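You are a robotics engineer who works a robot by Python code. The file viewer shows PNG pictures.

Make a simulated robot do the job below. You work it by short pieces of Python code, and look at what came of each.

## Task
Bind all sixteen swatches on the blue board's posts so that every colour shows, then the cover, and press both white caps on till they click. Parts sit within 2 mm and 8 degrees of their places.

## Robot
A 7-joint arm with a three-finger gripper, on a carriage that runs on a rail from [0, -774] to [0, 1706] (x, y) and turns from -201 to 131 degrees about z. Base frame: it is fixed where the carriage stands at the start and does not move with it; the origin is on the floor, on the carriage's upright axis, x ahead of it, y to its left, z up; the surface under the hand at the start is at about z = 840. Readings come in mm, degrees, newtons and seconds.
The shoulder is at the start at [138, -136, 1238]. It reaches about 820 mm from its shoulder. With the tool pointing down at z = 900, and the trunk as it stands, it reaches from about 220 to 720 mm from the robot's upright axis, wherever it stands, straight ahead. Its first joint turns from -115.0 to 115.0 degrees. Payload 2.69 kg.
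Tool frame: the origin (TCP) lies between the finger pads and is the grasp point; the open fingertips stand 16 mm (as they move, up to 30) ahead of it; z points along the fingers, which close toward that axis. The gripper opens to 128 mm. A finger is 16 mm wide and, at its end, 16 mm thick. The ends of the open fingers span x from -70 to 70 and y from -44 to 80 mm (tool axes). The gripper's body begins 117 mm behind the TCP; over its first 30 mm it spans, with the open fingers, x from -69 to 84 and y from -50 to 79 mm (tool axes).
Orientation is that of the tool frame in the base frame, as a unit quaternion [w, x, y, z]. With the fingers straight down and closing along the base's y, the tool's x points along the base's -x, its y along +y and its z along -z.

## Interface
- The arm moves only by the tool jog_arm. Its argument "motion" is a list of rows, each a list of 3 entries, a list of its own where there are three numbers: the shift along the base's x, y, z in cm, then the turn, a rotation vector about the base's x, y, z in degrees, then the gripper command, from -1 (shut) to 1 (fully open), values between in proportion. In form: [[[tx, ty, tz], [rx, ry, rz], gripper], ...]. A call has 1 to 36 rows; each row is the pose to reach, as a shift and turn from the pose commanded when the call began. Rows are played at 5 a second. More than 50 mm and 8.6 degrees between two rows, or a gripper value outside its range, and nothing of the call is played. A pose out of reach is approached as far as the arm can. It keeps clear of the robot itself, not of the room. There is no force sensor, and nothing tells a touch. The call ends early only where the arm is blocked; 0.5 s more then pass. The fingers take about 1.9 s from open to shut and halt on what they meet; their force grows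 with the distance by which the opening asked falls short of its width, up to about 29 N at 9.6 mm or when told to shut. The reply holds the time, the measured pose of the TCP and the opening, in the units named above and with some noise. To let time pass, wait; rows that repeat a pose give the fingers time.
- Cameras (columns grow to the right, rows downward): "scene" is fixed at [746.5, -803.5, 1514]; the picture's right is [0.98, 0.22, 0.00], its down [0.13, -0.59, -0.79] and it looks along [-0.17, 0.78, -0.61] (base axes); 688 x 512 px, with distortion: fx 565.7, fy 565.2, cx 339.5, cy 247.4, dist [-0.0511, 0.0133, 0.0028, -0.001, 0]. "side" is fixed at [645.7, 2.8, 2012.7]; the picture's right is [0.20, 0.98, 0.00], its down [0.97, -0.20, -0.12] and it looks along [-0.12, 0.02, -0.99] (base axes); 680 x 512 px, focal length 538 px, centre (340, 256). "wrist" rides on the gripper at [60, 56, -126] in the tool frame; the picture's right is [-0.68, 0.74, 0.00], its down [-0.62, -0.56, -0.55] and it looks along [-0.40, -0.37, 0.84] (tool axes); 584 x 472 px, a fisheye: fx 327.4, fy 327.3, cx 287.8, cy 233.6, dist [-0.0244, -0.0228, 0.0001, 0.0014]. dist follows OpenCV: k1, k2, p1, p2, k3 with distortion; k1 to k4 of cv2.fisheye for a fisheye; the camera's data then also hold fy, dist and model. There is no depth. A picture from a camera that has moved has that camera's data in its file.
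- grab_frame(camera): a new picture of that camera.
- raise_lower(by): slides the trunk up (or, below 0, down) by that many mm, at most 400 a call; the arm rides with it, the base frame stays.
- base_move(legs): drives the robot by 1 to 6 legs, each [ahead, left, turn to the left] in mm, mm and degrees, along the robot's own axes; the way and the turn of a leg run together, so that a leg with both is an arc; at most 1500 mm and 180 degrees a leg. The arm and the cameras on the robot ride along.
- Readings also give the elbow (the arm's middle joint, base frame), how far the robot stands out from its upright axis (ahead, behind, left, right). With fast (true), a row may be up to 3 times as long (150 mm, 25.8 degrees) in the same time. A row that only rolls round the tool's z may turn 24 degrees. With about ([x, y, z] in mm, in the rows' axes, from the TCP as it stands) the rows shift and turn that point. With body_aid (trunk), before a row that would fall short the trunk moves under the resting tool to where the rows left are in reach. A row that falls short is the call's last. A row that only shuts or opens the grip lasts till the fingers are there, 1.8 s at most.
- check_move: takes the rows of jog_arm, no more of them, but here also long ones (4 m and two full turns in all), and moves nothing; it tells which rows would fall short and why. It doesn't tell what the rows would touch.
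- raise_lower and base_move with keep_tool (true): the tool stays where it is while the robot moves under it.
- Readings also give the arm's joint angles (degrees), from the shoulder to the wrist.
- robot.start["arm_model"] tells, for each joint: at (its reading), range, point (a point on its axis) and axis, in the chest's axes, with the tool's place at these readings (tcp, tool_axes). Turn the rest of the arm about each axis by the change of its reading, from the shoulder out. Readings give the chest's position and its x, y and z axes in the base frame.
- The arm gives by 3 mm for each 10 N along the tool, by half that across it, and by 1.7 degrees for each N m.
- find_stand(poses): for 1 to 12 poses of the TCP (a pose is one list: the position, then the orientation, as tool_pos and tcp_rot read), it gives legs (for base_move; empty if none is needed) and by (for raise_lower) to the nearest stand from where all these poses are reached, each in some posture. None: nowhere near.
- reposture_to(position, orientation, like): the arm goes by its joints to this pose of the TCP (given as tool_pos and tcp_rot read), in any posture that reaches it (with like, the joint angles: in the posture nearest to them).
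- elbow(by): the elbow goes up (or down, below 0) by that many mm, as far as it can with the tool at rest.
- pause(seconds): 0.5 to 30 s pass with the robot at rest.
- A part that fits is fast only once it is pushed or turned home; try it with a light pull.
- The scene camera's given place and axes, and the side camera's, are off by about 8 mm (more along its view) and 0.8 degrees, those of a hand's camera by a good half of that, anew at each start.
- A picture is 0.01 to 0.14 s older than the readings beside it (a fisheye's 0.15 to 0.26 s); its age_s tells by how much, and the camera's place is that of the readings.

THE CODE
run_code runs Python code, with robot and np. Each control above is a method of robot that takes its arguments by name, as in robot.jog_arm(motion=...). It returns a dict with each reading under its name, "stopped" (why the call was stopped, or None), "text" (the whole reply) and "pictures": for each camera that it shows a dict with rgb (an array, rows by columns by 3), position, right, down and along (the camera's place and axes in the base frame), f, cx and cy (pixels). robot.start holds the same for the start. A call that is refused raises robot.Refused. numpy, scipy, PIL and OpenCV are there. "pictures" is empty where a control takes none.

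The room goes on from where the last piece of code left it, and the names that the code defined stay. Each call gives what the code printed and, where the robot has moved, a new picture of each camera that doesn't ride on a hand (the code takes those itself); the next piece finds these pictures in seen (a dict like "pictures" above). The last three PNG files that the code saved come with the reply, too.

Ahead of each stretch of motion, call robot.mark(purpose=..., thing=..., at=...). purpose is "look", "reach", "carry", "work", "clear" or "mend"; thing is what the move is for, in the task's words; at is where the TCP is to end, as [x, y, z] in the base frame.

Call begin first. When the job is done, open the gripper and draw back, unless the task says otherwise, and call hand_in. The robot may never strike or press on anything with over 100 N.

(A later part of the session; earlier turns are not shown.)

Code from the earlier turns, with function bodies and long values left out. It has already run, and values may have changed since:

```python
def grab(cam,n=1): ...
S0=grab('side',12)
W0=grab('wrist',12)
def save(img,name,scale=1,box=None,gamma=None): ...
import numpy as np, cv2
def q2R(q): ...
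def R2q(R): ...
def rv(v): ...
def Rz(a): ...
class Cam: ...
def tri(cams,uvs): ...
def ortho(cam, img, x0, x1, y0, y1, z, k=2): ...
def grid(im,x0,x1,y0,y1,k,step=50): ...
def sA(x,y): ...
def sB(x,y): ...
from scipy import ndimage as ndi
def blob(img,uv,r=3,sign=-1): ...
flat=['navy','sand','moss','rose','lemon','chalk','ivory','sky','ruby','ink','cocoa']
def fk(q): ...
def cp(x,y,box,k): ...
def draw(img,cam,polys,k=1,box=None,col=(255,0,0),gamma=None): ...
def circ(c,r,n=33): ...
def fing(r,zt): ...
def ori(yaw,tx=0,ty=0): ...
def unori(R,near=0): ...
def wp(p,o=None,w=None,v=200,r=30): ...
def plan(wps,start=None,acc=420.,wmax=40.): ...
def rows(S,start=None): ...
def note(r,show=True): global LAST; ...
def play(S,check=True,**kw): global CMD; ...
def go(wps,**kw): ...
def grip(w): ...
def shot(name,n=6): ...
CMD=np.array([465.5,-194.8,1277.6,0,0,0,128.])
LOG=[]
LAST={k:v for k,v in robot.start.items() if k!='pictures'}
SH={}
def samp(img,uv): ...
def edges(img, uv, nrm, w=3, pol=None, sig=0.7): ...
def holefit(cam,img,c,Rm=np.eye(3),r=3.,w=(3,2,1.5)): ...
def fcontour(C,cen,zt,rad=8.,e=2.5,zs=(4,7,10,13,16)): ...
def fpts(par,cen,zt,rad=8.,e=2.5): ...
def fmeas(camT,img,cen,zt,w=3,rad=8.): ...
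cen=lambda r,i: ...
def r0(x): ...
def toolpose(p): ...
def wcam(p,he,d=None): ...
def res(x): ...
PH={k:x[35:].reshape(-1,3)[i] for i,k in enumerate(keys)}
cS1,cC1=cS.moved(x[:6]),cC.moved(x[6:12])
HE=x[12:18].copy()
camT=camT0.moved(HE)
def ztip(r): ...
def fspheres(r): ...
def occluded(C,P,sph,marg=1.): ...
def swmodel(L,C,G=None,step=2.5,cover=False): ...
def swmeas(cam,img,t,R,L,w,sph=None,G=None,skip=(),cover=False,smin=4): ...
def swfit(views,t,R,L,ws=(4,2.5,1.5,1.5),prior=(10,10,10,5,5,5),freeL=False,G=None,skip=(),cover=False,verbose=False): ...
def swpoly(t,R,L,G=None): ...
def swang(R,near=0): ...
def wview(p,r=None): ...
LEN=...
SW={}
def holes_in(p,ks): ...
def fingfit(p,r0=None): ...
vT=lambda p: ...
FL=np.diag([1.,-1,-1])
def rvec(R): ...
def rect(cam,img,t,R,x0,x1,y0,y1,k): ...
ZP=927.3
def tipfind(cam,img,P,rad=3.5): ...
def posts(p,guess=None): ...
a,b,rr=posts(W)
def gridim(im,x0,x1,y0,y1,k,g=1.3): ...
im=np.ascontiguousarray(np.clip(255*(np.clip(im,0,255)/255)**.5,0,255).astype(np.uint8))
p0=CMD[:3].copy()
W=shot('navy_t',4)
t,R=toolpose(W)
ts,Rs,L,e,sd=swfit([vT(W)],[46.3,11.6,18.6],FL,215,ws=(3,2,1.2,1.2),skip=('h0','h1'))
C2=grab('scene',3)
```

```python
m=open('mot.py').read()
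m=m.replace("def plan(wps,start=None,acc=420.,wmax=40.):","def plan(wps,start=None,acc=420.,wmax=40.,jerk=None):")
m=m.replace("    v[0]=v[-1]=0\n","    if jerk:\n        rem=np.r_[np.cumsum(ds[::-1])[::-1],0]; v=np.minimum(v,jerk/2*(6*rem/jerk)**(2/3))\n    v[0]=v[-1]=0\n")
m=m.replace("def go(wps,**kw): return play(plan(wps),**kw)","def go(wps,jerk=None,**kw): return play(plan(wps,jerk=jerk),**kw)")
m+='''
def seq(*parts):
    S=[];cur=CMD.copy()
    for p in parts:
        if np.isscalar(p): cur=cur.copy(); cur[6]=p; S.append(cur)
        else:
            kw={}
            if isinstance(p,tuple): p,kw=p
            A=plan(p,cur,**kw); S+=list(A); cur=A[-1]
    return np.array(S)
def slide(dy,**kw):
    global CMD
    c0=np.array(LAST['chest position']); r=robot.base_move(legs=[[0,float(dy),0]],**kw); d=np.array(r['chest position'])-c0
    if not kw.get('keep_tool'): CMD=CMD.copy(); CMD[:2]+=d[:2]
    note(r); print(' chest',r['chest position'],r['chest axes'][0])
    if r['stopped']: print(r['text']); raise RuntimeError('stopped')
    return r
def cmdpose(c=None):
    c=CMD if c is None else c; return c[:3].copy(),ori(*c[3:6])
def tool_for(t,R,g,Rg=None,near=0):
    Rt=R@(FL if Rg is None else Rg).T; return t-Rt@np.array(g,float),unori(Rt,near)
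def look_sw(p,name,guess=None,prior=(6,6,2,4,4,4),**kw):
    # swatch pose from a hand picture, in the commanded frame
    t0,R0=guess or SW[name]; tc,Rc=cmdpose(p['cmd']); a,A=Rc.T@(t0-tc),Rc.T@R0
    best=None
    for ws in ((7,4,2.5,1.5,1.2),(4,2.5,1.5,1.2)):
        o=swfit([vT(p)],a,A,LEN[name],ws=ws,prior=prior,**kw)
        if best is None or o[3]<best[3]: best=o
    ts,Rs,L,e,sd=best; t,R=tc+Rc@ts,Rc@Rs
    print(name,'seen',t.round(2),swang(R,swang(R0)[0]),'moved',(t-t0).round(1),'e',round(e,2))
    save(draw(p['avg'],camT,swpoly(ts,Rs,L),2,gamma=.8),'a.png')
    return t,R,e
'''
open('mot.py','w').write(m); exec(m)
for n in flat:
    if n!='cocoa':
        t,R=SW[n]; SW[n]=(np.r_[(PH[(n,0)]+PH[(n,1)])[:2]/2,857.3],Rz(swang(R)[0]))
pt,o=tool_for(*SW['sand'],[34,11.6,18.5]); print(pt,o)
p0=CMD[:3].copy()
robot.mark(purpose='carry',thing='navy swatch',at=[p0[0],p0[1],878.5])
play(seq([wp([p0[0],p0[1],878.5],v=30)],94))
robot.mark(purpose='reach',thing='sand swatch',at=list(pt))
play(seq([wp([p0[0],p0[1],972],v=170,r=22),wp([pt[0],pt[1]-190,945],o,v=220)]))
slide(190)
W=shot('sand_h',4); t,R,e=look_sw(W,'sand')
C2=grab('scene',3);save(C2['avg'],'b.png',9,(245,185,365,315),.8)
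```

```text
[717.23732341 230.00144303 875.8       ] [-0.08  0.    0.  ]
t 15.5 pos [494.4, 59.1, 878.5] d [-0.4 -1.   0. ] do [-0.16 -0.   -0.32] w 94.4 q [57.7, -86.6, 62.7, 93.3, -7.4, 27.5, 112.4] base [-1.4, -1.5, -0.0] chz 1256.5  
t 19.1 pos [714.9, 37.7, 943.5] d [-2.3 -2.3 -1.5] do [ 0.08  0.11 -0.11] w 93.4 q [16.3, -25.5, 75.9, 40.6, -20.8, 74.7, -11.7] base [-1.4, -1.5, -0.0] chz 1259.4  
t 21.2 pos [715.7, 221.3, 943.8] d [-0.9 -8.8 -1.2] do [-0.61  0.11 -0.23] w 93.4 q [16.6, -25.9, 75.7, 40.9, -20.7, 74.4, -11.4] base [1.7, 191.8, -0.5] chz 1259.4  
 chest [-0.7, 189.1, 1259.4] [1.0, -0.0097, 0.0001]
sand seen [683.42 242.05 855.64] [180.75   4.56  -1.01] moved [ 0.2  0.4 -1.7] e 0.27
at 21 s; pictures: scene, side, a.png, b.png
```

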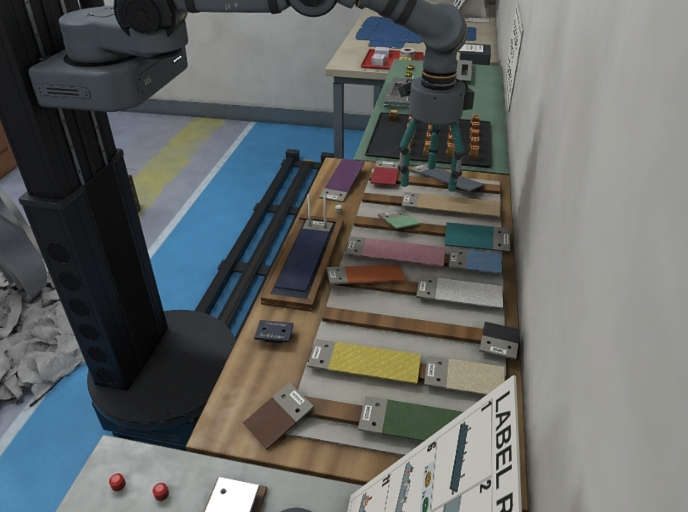

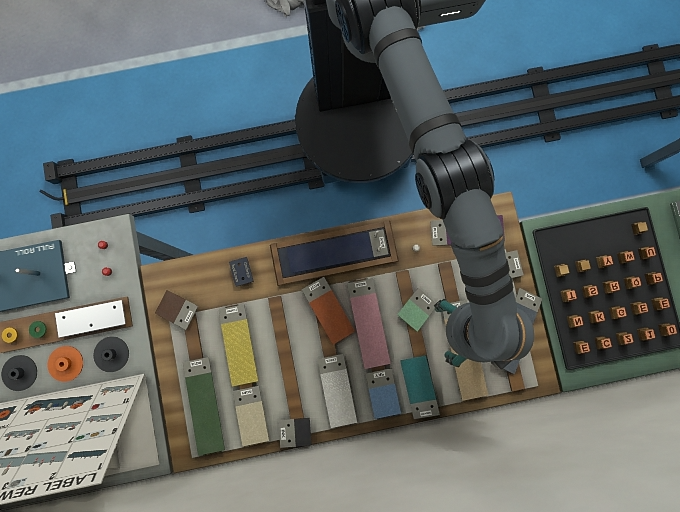

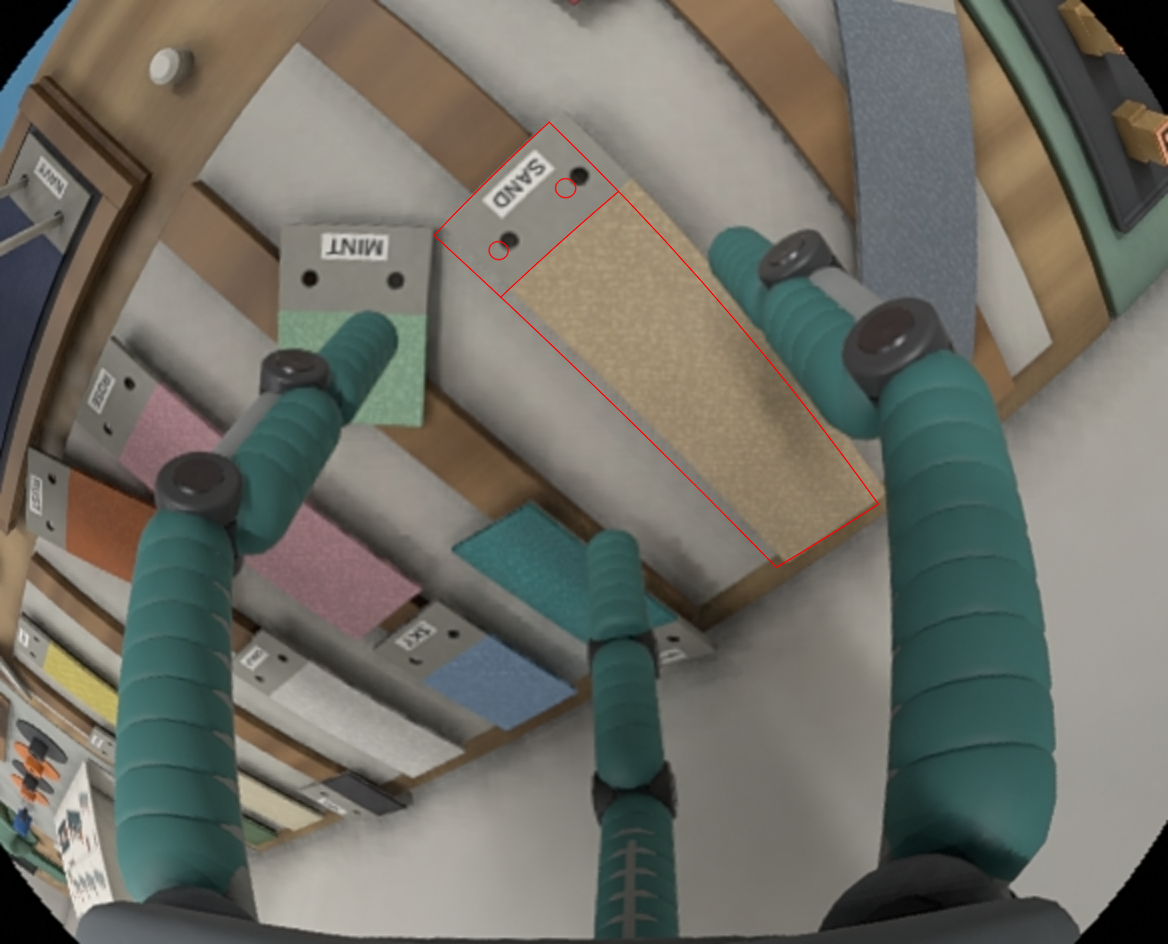

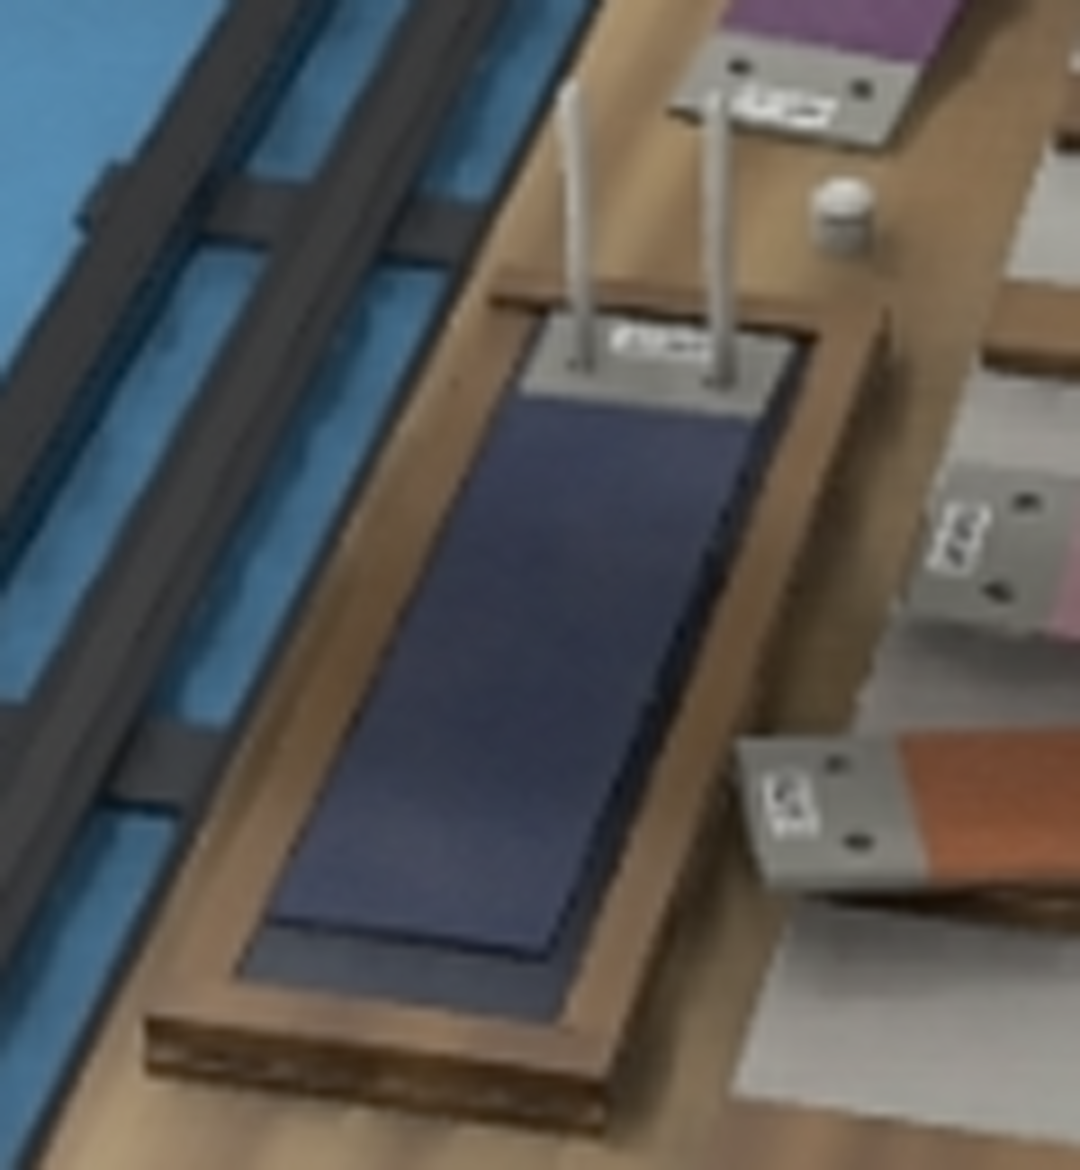

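```python
m=open('mot.py').read()
m+='''
def hd(r): a=r['chest axes'][0]; return np.degrees(np.arctan2(a[1],a[0]))
def rebase(r0,r1):
    global CMD
    M=Rz(hd(r1)-hd(r0)); c0=np.array(r0['chest position']); c1=np.array(r1['chest position']); c1[2]=c0[2]
    C=CMD.copy(); C[:3]=c1+M@(CMD[:3]-c0); C[3:6]=unori(M@ori(*CMD[3:6]),CMD[3]); CMD=C
def slide(dy,turn=0):
    r0=LAST; r=robot.base_move(legs=[[0,float(dy),float(turn)]]); rebase(r0,r)
    note(r); print(' chest',r['chest position'],round(hd(r),2))
    if r['stopped']: print(r['text']); raise RuntimeError('stopped')
    return r
def coarse(view,t,R,L,rng=9,G=None,cover=False,yaws=(-2,0,2)):
    cam,img,sph=view; g=ndi.gaussian_filter(img,(1,1,0)); gx=np.gradient(g,axis=1); gy=np.gradient(g,axis=0); best=(-1,)
    P,T,N,pol,kind=swmodel(L,R.T@(cam.pos-t),G,cover=cover)
    for a in yaws:
        Ra=R@Rz(a); Pw=t+P@Ra.T; ok=np.ones(len(P),bool) if sph is None else ~occluded(cam.pos,Pw,sph); Pw=Pw[ok]
        uv=cam.proj(Pw); tg=cam.proj(Pw+.01*T[ok]@Ra.T)-uv; n=np.stack([tg[:,1],-tg[:,0]],1); n/=np.linalg.norm(n,axis=1,keepdims=True)
        d=np.arange(-rng,rng+.01,.6); D=np.stack(np.meshgrid(d,d,indexing='ij'),-1).reshape(-1,2)@R[:,:2].T
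        U=np.round(cam.proj(Pw[None]+D[:,None])).astype(int); u=np.clip(U[...,0],0,img.shape[1]-1); v=np.clip(U[...,1],0,img.shape[0]-1)
        s=np.minimum(np.linalg.norm(gx[v,u]*n[None,:,0,None]+gy[v,u]*n[None,:,1,None],axis=2),20).mean(1)
        if s.max()>best[0]: best=(s.max(),t+D[s.argmax()],Ra)
    return best[1],best[2]
def look_sw(p,name,guess=None,prior=(3,3,2,3,3,3),rng=8,out='a.png',**kw):
    t0,R0=guess or SW[name]; tc,Rc=cmdpose(p['cmd']); a,A=coarse(vT(p),Rc.T@(t0-tc),Rc.T@R0,LEN[name],rng,kw.get('G'),kw.get('cover',False))
    ts,Rs,L,e,sd=swfit([vT(p)],a,A,LEN[name],ws=(4,2.5,1.5,1.2),prior=prior,**kw); t,R=tc+Rc@ts,Rc@Rs
    print(name,'seen',t.round(2),swang(R,swang(R0)[0]),'moved',(t-t0).round(1),'e',round(e,2))
    if out: save(draw(p['avg'],camT,swpoly(ts,Rs,L,kw.get('G')),2,gamma=.8),out)
    return t,R,e
'''
open('mot.py','w').write(m); exec(m)
CMD=LOG[-2][0].copy(); rebase(LOG[-2][1],LOG[-1][1]); print(CMD.round(2),LAST['tool_pos'],toolpose(W)[0].round(1),unori(toolpose(W)[1]).round(2))
W['cmd']=CMD.copy()
t,R,e=look_sw(W,'sand')
# stack from the fixed cameras
S2=grab('side',4)
o=swfit([(cS1,S2['avg'],None),(cC1,C2['avg'],None)],[505.8,106.3,851.5],Rz(89.5),215,ws=(2,1.5,1.2),prior=(2,2,3,.1,.1,2),skip=('h0','h1')); print(o[0].round(2),swang(o[1],90),o[3])
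```

```text
[717.   223.14 945.    -0.64   0.     0.    94.  ] [715.7, 221.3, 943.8] [715.9 220.7 944.6] [-0.71  0.13 -0.22]
sand seen [683.79 241.28 857.23] [180.08  -0.42  -0.38] moved [ 0.5 -0.4 -0.1] e 0.27
[505.22 106.12 852.39] [88.92  0.01  0.05] 0.401154478242923
at 21 s; pictures: a.png
```

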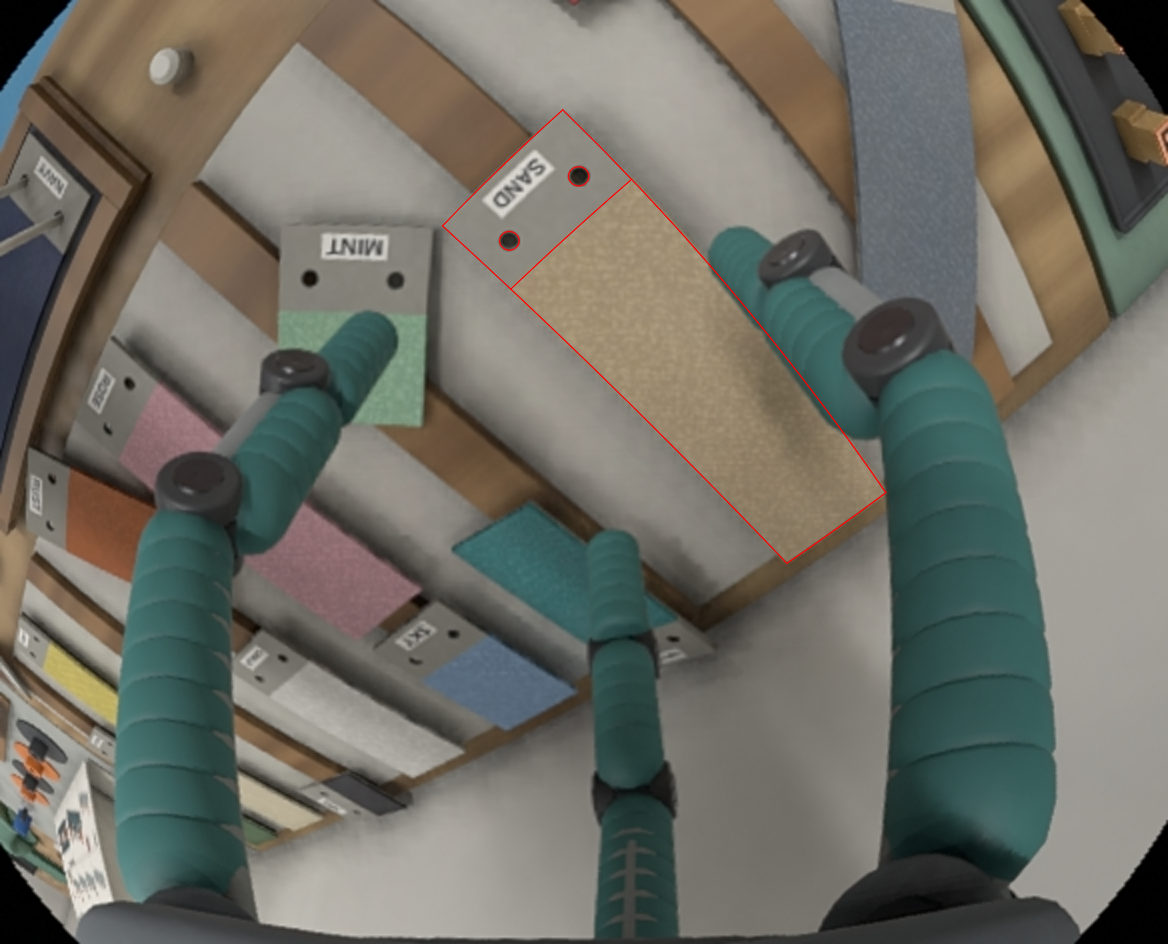

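```python
Wn=SH['sand_h']
def ccam(p):
    t,R=cmdpose(p['cmd']); return Cam(p,t+R@camT.pos,R@camT.R)
cn=ccam(Wn)
# rail and mat corners: side camera + hand camera
print('rail6 top corner',tri([cS1,cC1],[sA(629,596),sB(722,548)]))
for nm,us,uw in [('rail5 near +y corner',sA(388,642),cp(195,182,(0,0),2)),('rail5 near -y',sA(293,660),cp(161,243,(0,0),2)),('rail6 near -y',sA(629,596),cp(300,43,(0,0),2)),('cap',sA(450,462),cp(165,66,(0,0),2)),('frame corner',sA(303,566),cp(146,175,(0,0),2))]:
    print(nm,tri([cS1,cn],[us,uw]))
print('mat far corner',tri([cS1,wcam(W0,HE)],[cp(793,767,(60,330),6),cp(910,477,(200,200),6)]), tri([cS1,cn],[cp(1473,723,(140,190),3.7),cp(1051,343,(0,0),2)]))
print('table far corner',tri([cS1,wcam(W0,HE)],[cp(688,855,(60,330),6),cp(855,555,(200,200),6)]),tri([cS1,cn],[cp(1551,750,(140,190),3.7),cp(1110,321,(0,0),2)]))
for n in ['mint','slate']:
    t_,R_,e=look_sw(Wn,n,out=None,rng=3)
k=3
im=grid(ortho(cS1,S2['avg'],440,920,-420,100,853.3,k),440,920,-420,100,k,20); save(im,'b.png')
im=grid(ortho(cS1,S0['avg'],440,920,-60,460,853.3,k),440,920,-60,460,k,20); save(im,'c.png')
```

```text
rail6 top corner (array([576.71862779, 228.56378896, 849.82568476]), [array([-0.11, -0.29]), array([0.31, 0.02])])
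rail5 near +y corner (array([576.74891092, 161.38317149, 852.16146353]), [array([-0.  ,  0.02]), array([-0.02, -0.04])])
rail5 near -y (array([577.96871976, 134.0762736 , 856.05793821]), [array([-0.13,  0.68]), array([-0.86, -1.49])])
rail6 near -y (array([577.79041294, 227.82490924, 853.23140307]), [array([-0.05,  0.11]), array([-0.06, -0.32])])
cap (array([531.98591712, 188.5133985 , 851.24401465]), [array([-0.03,  0.05]), array([-0.03, -0.15])])
frame corner (array([550.79802323, 144.42268241, 843.86325111]), [array([ 0.06, -0.18]), array([0.17, 0.42])])
mat far corner (array([ 872.91161914, -368.4542442 ,  843.06987034]), [array([ 0.06, -0.01]), array([-0.04,  0.03])]) (array([871.8709495 , 380.09731373, 846.82319134]), [array([ 0.05, -0.02]), array([-0.08,  0.06])])
table far corner (array([ 896.26147891, -411.76179596,  836.89935752]), [array([ 0.05, -0.  ]), array([-0.03,  0.02])]) (array([896.88288456, 425.0764149 , 838.23283131]), [array([ 0.76, -0.4 ]), array([-1.01,  1.11])])
mint seen [652.64 175.36 854.92] [128.98 -12.01  -0.05] moved [ 0.3 -0.5  0.7] e 0.33
slate seen [695.82 403.94 846.85] [143.45 -11.69   0.94] moved [ 1.   3.  -1.1] e 0.14
at 21 s; pictures: b.png, c.png
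```

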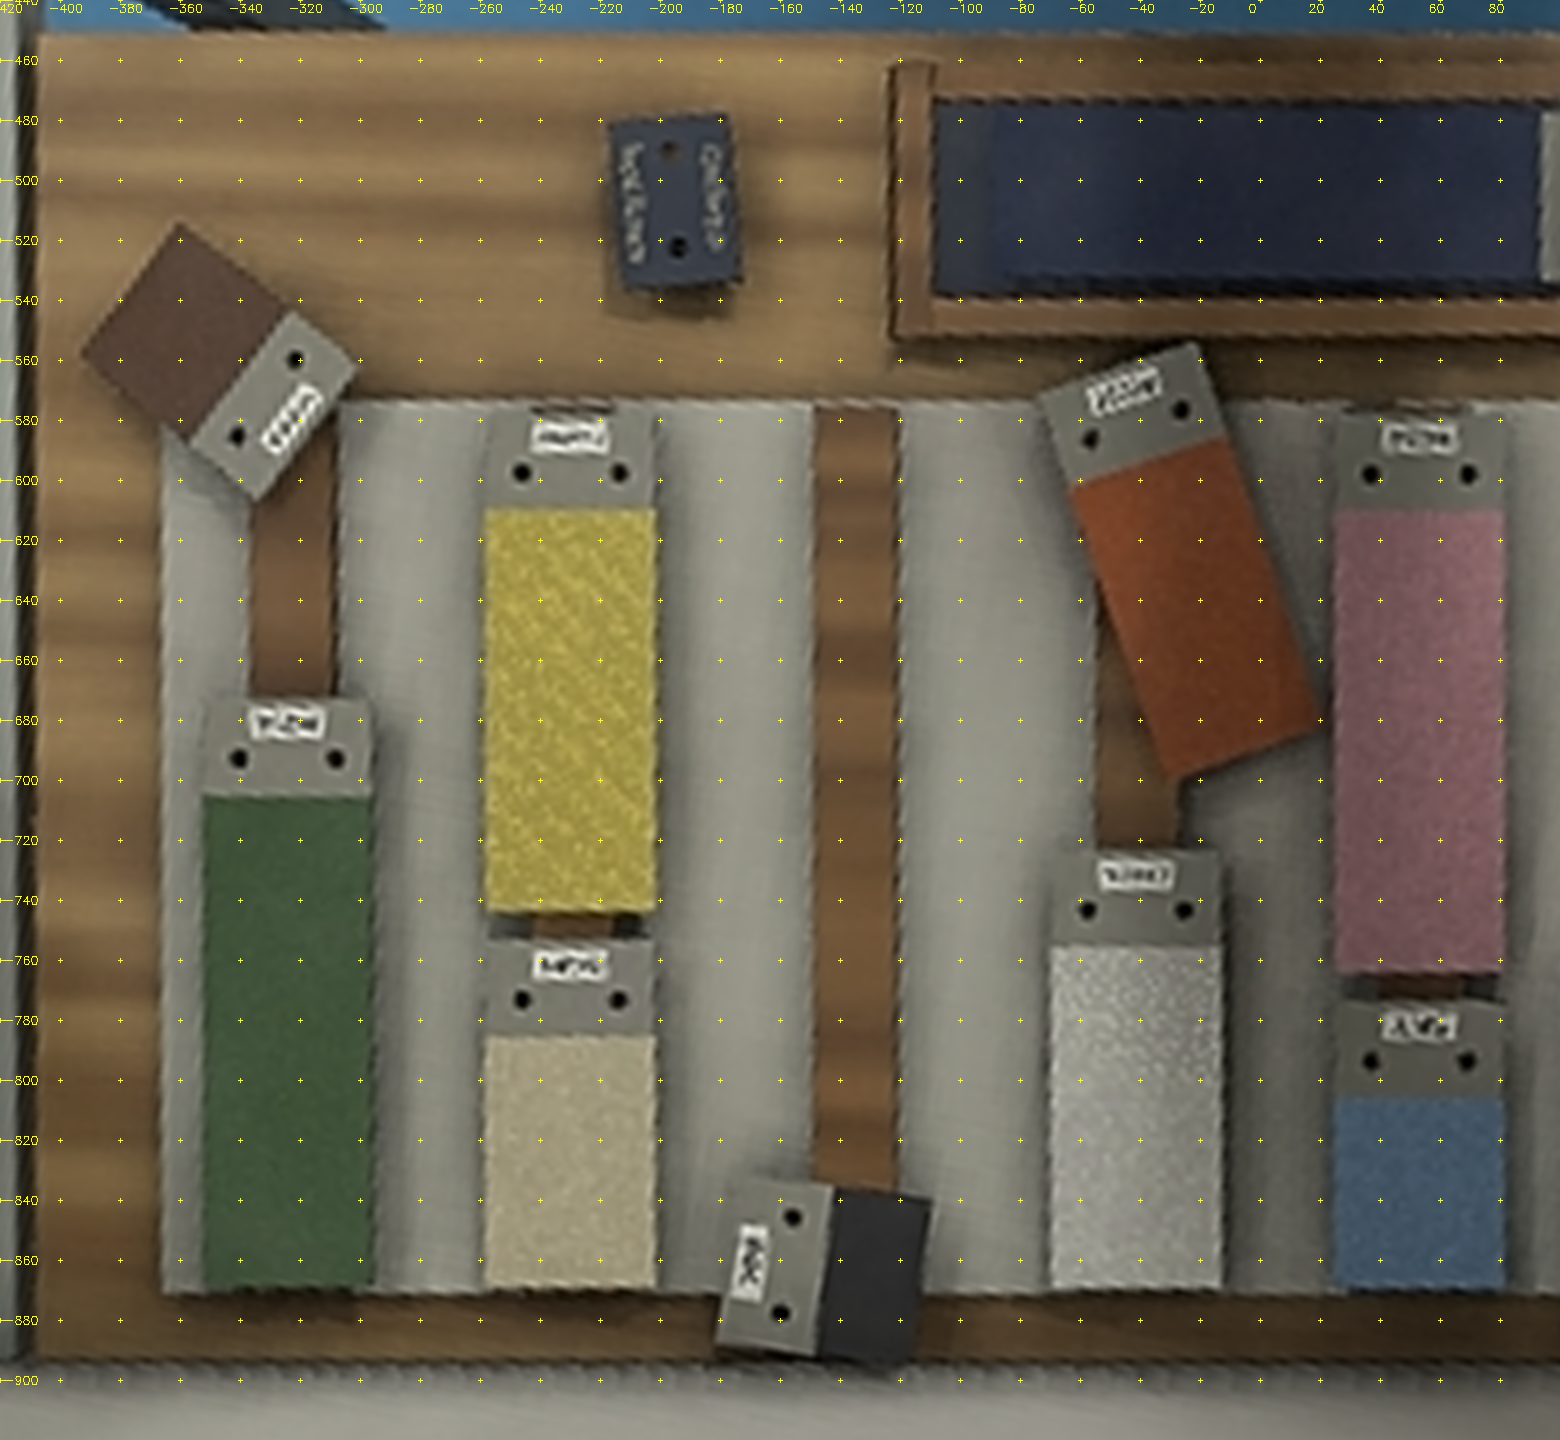

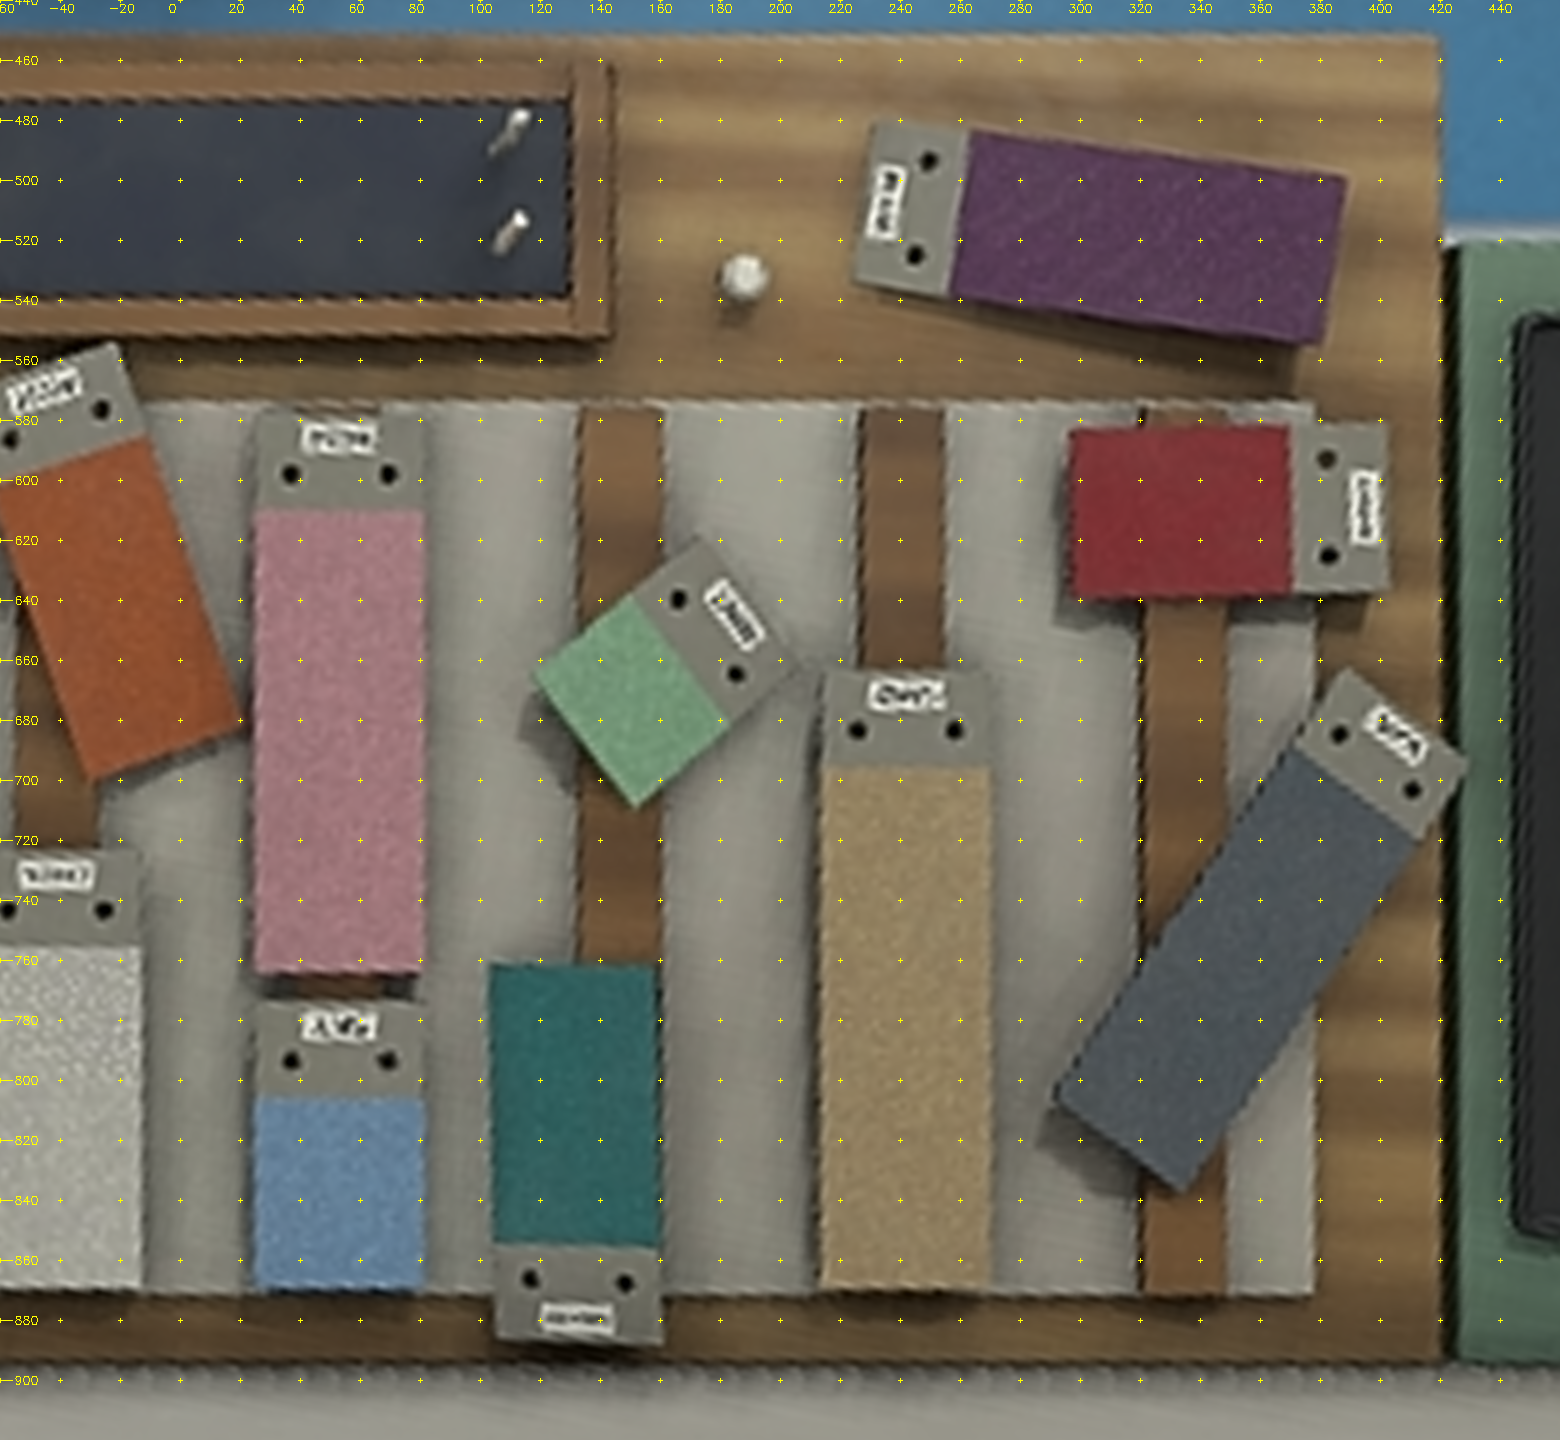

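```python
col='''
def box(x0,x1,y0,y1,z0,z1): return (np.array([x0+x1,y0+y1,z0+z1])/2,np.eye(3),np.array([x1-x0,y1-y0,z1-z0])/2)
def swbox(t,R,L,head=20): return (t+R@[head-L/2,0,-2],R,np.array([L/2,28,2]))
FIX=dict(table=box(450,900,-412,424,800,839),mat=box(574,872,-368,380,830,842),wall=box(899,1000,-900,900,0,2000),sign=box(675,880,-800,-432,830,1110),
  frame=box(461,552,-122,143,830,848),frameA=box(461,552,131,143,830,852),frameB=box(461,552,-122,-110,830,852),postA=box(487.3,492.3,104,109,840,928),postB=box(519.3,524.3,104,109,840,928),bench=box(520,900,426,900,800,856))
for i in range(8): FIX['rail%d'%i]=box(576,872,-323.3+94.1*i-14,-323.3+94.1*i+14,830,853.3)
def obstacles():
    O=dict(FIX); O.update(LOOSE)
    for n,(t,R) in SW.items():
        if n not in DONE and n in LEN and n!='cover': O[n]=swbox(t,R,LEN[n])
    if DONE: O['stack']=box(477.8,533.8,-90,126.4,840,ZB+4*len(DONE))
    return O
def sdbox(P,b):
    q=np.abs((P-b[0])@b[1])-b[2]; return np.linalg.norm(np.maximum(q,0),axis=-1)+np.minimum(q.max(-1),0)
def handpts(w):
    r=w/2+8; zt=ztip(r); P=[];Rr=[];lab=[]
    for i in range(3):
        for dz in (2,5,8,12,16,20,26):
            c=circ(np.r_[cen(r,i),zt-dz],6,17)[:-1]; P+=list(c); Rr+=[2]*16; lab+=['f%d'%(i+1)]*16
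        P.append(np.r_[cen(r,i),zt-2]);Rr.append(2);lab.append('f%d'%(i+1))
    c,rad=fspheres(r); k=c[:,2]<zt-30; P+=list(c[k]); Rr+=list(rad[k]); lab+=['link']*k.sum()
    for z in(-117,-150,-200):
        P+=list(circ([0,0,z],56,17)); Rr+=[0]*17; lab+=['body']*17
    P.append([62,58,-135]);Rr.append(26);lab.append('cam')
    return np.array(P),np.array(Rr),np.array(lab)
def clear(S,start=None,held=None,skip=(),lim=6,sub=4):
    S=np.vstack([CMD if start is None else start,S]); O={k:v for k,v in obstacles().items() if k not in skip}; res={}
    Q=np.concatenate([np.linspace(a,b,sub+1)[1:] for a,b in zip(S[:-1],S[1:])])
    for j,s in enumerate(Q):
        P,r,lab=handpts(s[6])
        if held is not None:
            g,Rg,L=held; X,Y,Z=np.meshgrid(np.linspace(20-L,20,max(6,int(L/4))),np.linspace(-28,28,15),[-4.],indexing='ij'); H=np.array(g)+np.stack([X,Y,Z],-1).reshape(-1,3)@Rg.T
            P=np.vstack([P,H]); r=np.r_[r,np.zeros(len(H))]; lab=np.r_[lab,['held']*len(H)]
        t,R=cmdpose(s); Pw=t+P@R.T
        for k,b in O.items():
            if sdbox(t[None],b)[0]>330: continue
            d=sdbox(Pw,b)-r; i=d.argmin()
            if d[i]<lim and (k not in res or d[i]<res[k][0]): res[k]=(round(float(d[i]),1),str(lab[i]),j//sub)
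    print('clearance:',res); return res
'''
open('col.py','w').write(col); exec(col)
DONE=['navy']; ZB=848.2
LOOSE=dict(cap1=box(524.5,539.5,181,196,839,852),cover=box(477,537,-218,-173,839,857))
SW['mint']=look_sw(Wn,'mint',out=None,rng=3)[:2]
t,R,e=look_sw(Wn,'sand',out=None); R=Rz(swang(R,180)[0]); t[2]=857.3; SW['sand']=(t,R)
Rg=rv([0,-1.5,0])@FL
pt,o=tool_for(t,R,[43.5,11.6,18.5+1.1],Rg); print(pt,o)
S=seq([wp(pt+[0,0,32],o,92,v=130,r=20),wp(pt,v=70)],66)
clear(S[:-1]); print(robot.check_move(motion=rows(S))['text'])
```

```text
mint seen [652.64 175.36 854.92] [128.98 -12.01  -0.05] moved [ 0.3 -0.5  0.7] e 0.33
sand seen [683.79 241.28 857.23] [180.08  -0.42  -0.38] moved [ 0.5 -0.4 -0.1] e 0.27
[727.80083575 229.74000184 875.75458632] [ 0.08       -0.00209439  1.49999854]
clearance: {'sand': (2.6, 'f2', 4), 'mint': (3.7, 'f2', 4)}
every row is in reach
at 21 s; pictures: scene, side
```

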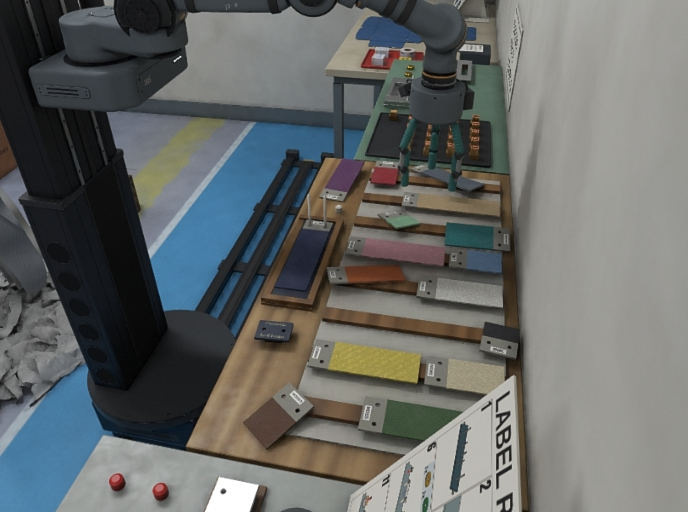

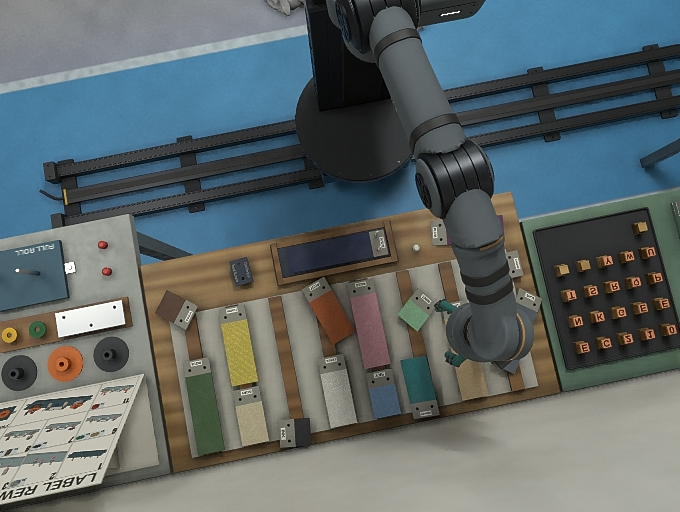

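```python
Wt=SH['navy_t']
for zt in (-42,-44,-46):
    tp=[camT.onz(cp(*u,(0,0),2.5),zt) for u in [(610,318),(433,497)]]; print(zt,np.round(tp,2).tolist(),np.linalg.norm(tp[0]-tp[1]))
Rg=rv([0,1.5,0])@FL; g=np.array([43.5,11.6,17.4])
pt,o=tool_for(t,R,g,Rg); print(pt,o)
S=seq([wp(pt+[0,0,32],o,92,v=130,r=20),wp(pt,v=70)],66)
clear(S[:-1])
robot.mark(purpose='reach',thing='sand swatch',at=list(pt)); play(S)
def inhand(p,name,g,Rg,prior=(3,1,1.5,1.5,1.5,1.5),rng=3,**kw):
    a,A=coarse(vT(p),np.array(g,float),Rg,LEN[name],rng,kw.get('G'),kw.get('cover',False),yaws=(-1,0,1)) if rng else (np.array(g,float),Rg)
    ts,Rs,L,e,sd=swfit([vT(p)],a,A,LEN[name],prior=prior,ws=(3,2,1.2,1.2),**kw)
    print('in hand',ts.round(2),'rot vs plan',rvec(Rs@Rg.T).round(2),'e',round(e,2)); return ts,Rs
W=shot('sand_g',3); ts,Rs=inhand(W,'sand',g,Rg)
YB=89.5; PM=np.array([505.8,106.3,ZP])
ph,oh=tool_for(PM+[0,-27,13],Rz(YB),ts,Rg,-90); pf=ph+[0,27,-75]
S=seq(([wp(pt+[0,0,70],v=130,r=45),wp([ph[0]+70,ph[1]+10,ph[2]+20],[-70,oh[1],oh[2]],v=220,r=60),wp(ph,oh,v=200)],dict(jerk=500)))
print(len(S)); cl=clear(S,held=(ts,Rg,205),skip=('sand',),lim=10)
```

```text
-42 [[47.1, 27.92, -42.0], [47.39, -4.05, -42.0]] 31.97216617381319
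-44 [[47.29, 28.45, -44.0], [47.57, -2.78, -44.0]] 31.23805490813086
-46 [[47.48, 28.99, -46.0], [47.76, -1.51, -46.0]] 30.503943642448515
[726.83228961 229.73864949 875.83273471] [ 0.08        0.00209439 -1.49999854]
clearance: {'sand': (2.6, 'f2', 4), 'mint': (3.3, 'f2', 4)}
t 23.2 pos [726.3, 228.0, 873.3] d [-0.5 -1.7 -2.5] do [0.26 0.   0.01] w 79.3 q [9.9, -18.0, 87.6, 31.5, -19.5, 69.7, -11.7] base [1.7, 192.0, -0.5] chz 1260.6  
in hand [42.57 11.43 17.04] rot vs plan [1.04 0.18 0.09] e 0.25
17
clearance: {'table': (8.6, 'f2', 0), 'mat': (5.6, 'f2', 0), 'rail6': (2.4, 'held', 0), 'mint': (9.7, 'held', 0), 'postA': (9.5, 'held', 16), 'postB': (9.6, 'held', 16)}
at 23 s; pictures: scene, side
```

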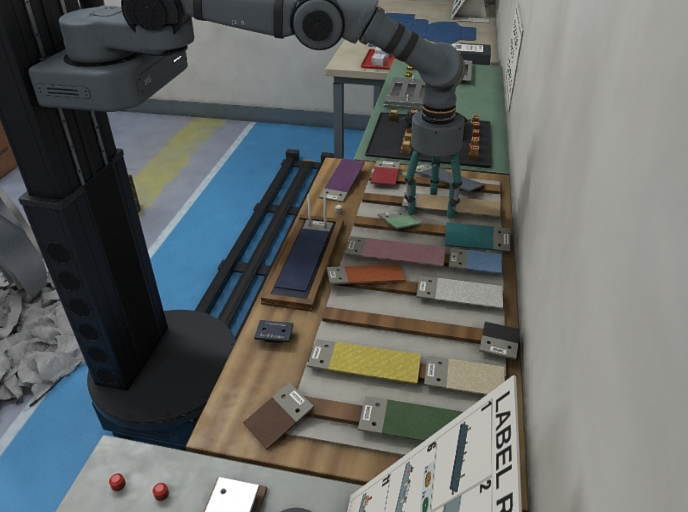

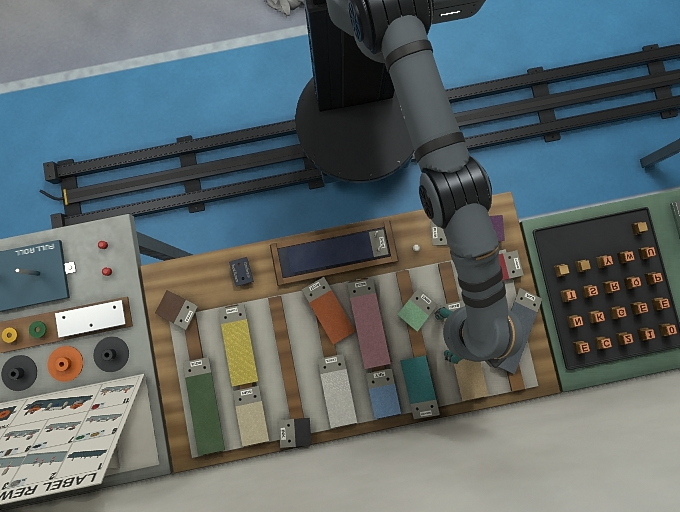

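```python
ZP=926.2; PM=np.array([505.8,106.3,ZP]); EX=Rz(YB)[:,1]
def look_posts(p,name,g,Rg,out='a.png',**kw):
    ts,Rs=inhand(p,name,g,Rg,**kw); c=ccam(p); t,R=cmdpose(p['cmd'])
    o=[tipfind(c,p['avg'],PM+s*16*EX) for s in (1,-1)]; a,b=o[0][0],o[1][0]
    pm=(a+b)/2; py=np.degrees(np.arctan2(*(b-a)[[1,0]]))+90
    print('posts',pm.round(2),'spacing',round(np.linalg.norm(a-b),2),'yaw',round(py,2),'r',round(o[0][1],2),round(o[1][1],2),'| holes',(t+R@ts).round(2),swang(R@Rs,90))
    if out:
        uv=c.proj(np.array([a,b,t+R@ts])); m=uv.mean(0).astype(int); bx=(max(m[0]-80,0),max(m[1]-65,0),m[0]+80,m[1]+65)
        save(draw(p['avg'],c,[t+P@R.T for P in swpoly(ts,Rs,LEN[name],kw.get('G'))]+[circ(a,1.7),circ(b,1.7)],6,bx,gamma=.8),out)
    return ts,Rs,pm,py
robot.mark(purpose='carry',thing='sand swatch',at=list(pf)); play(S)
W=shot('sand_p',6); ts,Rs,pm,py=look_posts(W,'sand',ts,Rg)
W_=SH['navy_p']; print('navy was:'); _=look_posts(W_,'navy',[46.3,11.5,19],FL,out=None)
```

```text
t 26.9 pos [493.4, 35.5, 956.6] d [-0.6 -1.8 -1.9] do [ 0.18 -0.12  0.15] w 79.3 q [69.7, -70.6, 48.2, 102.9, -12.1, 33.6, 85.2] base [1.6, 192.0, -0.5] chz 1259.5  
in hand [42.43 11.33 16.86] rot vs plan [ 1.56 -0.13 -0.11] e 0.28
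posts [505.28 108.   926.2 ] spacing 32.88 yaw 93.42 r 1.59 2.28 | holes [505.7   79.17 940.49] [89.57 -0.12  1.56]
navy was:
in hand [46.21 11.35 19.27] rot vs plan [1.63 0.77 0.35] e 0.2
posts [506.   106.41 926.2 ] spacing 32.33 yaw 89.63 r 1.51 1.72 | holes [505.55  79.21 939.73] [89.65  0.78  1.62]
at 27 s; pictures: scene, side, a.png
```

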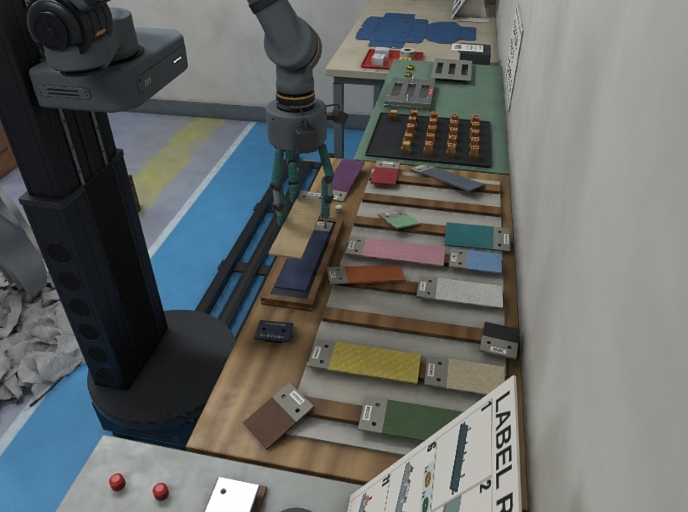

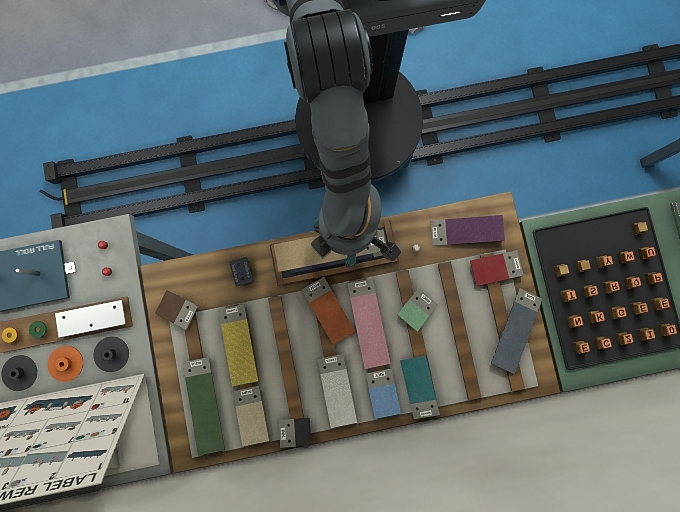

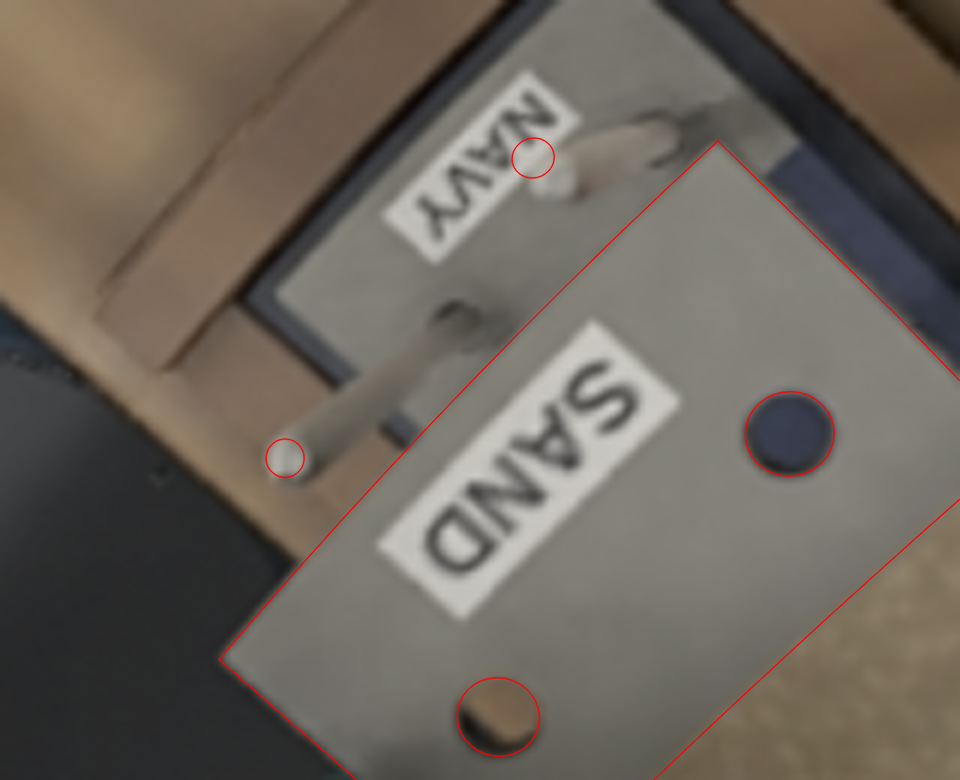

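```python
def look_posts(p,name,g,Rg,out='a.png',**kw):
    ts,Rs=inhand(p,name,g,Rg,**kw); c=ccam(p); t,R=cmdpose(p['cmd'])
    a,ra=tipfind(c,p['avg'],PM+16*EX); b,rb=tipfind(c,p['avg'],a-32.3*EX,rad=1.)
    pm=a-16.16*EX
    print('posts',pm.round(2),'B-pred',(b-a+32.3*EX)[:2].round(2),'r',round(float(ra),2),round(float(rb),2),'| holes',(t+R@ts).round(2),swang(R@Rs,90))
    if out:
        uv=c.proj(np.array([a,b,t+R@ts])); m=uv.mean(0).astype(int); bx=(max(m[0]-70,0),max(m[1]-60,0),m[0]+70,m[1]+65)
        save(draw(p['avg'],c,[t+P@R.T for P in swpoly(ts,Rs,LEN[name],kw.get('G'))]+[circ(a,1.7),circ(a-32.3*EX,1.7)],7,bx,gamma=.8),out)
    return ts,Rs,pm,ra
ts,Rs,pm,ra=look_posts(W,'sand',ts,Rg)
def through(p,ts,Rs,out='b.png'):
    t,R=cmdpose(p['cmd']); c=ccam(p); h=t+R@ts; Rw=R@Rs
    im=rect(c,p['avg'],np.r_[h[:2],ZP-1],Rz(YB),-8,8,-24,24,28); im=np.ascontiguousarray(np.clip(255*(np.clip(im,0,255)/255)**.5,0,255).astype(np.uint8))
    for s in(-1,1):
        q=Rz(YB).T@(Rw@[0,s*16,0]); cv2.circle(im,(int((24-q[1])*28),int((8-q[0])*28)),70,(255,0,0),1)
    save(im,out)
pv,ov=tool_for(pm+[0,0,6.5],Rz(YB),ts,Rg,-90); print(pv-CMD[:3],ov)
robot.mark(purpose='carry',thing='sand swatch',at=list(pf))
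go([wp(pv+[0,-4,3],ov,v=70,r=6),wp(pv,v=40)],jerk=250)
W=shot('sand_v',6); through(W,ts,Rs)
```

```text
in hand [42.43 11.33 16.86] rot vs plan [ 1.56 -0.13 -0.11] e 0.28
posts [505.03 106.88 926.2 ] B-pred [0.51 2.28] r 1.59 2.28 | holes [505.7   79.17 940.49] [89.57 -0.12  1.56]
[-0.6736493  27.71173423 -7.7910551 ] [-90.5         -1.49994288   0.0130898 ]
t 28.0 pos [494.5, 63.6, 949.2] d [ 1.2 -1.4 -1.5] do [ 0.34 -0.12  0.15] w 79.3 q [68.2, -73.0, 49.1, 103.7, -11.8, 31.8, 89.7] base [1.6, 192.0, -0.5] chz 1259.4
at 28 s; pictures: scene, side, a.png, b.png
```

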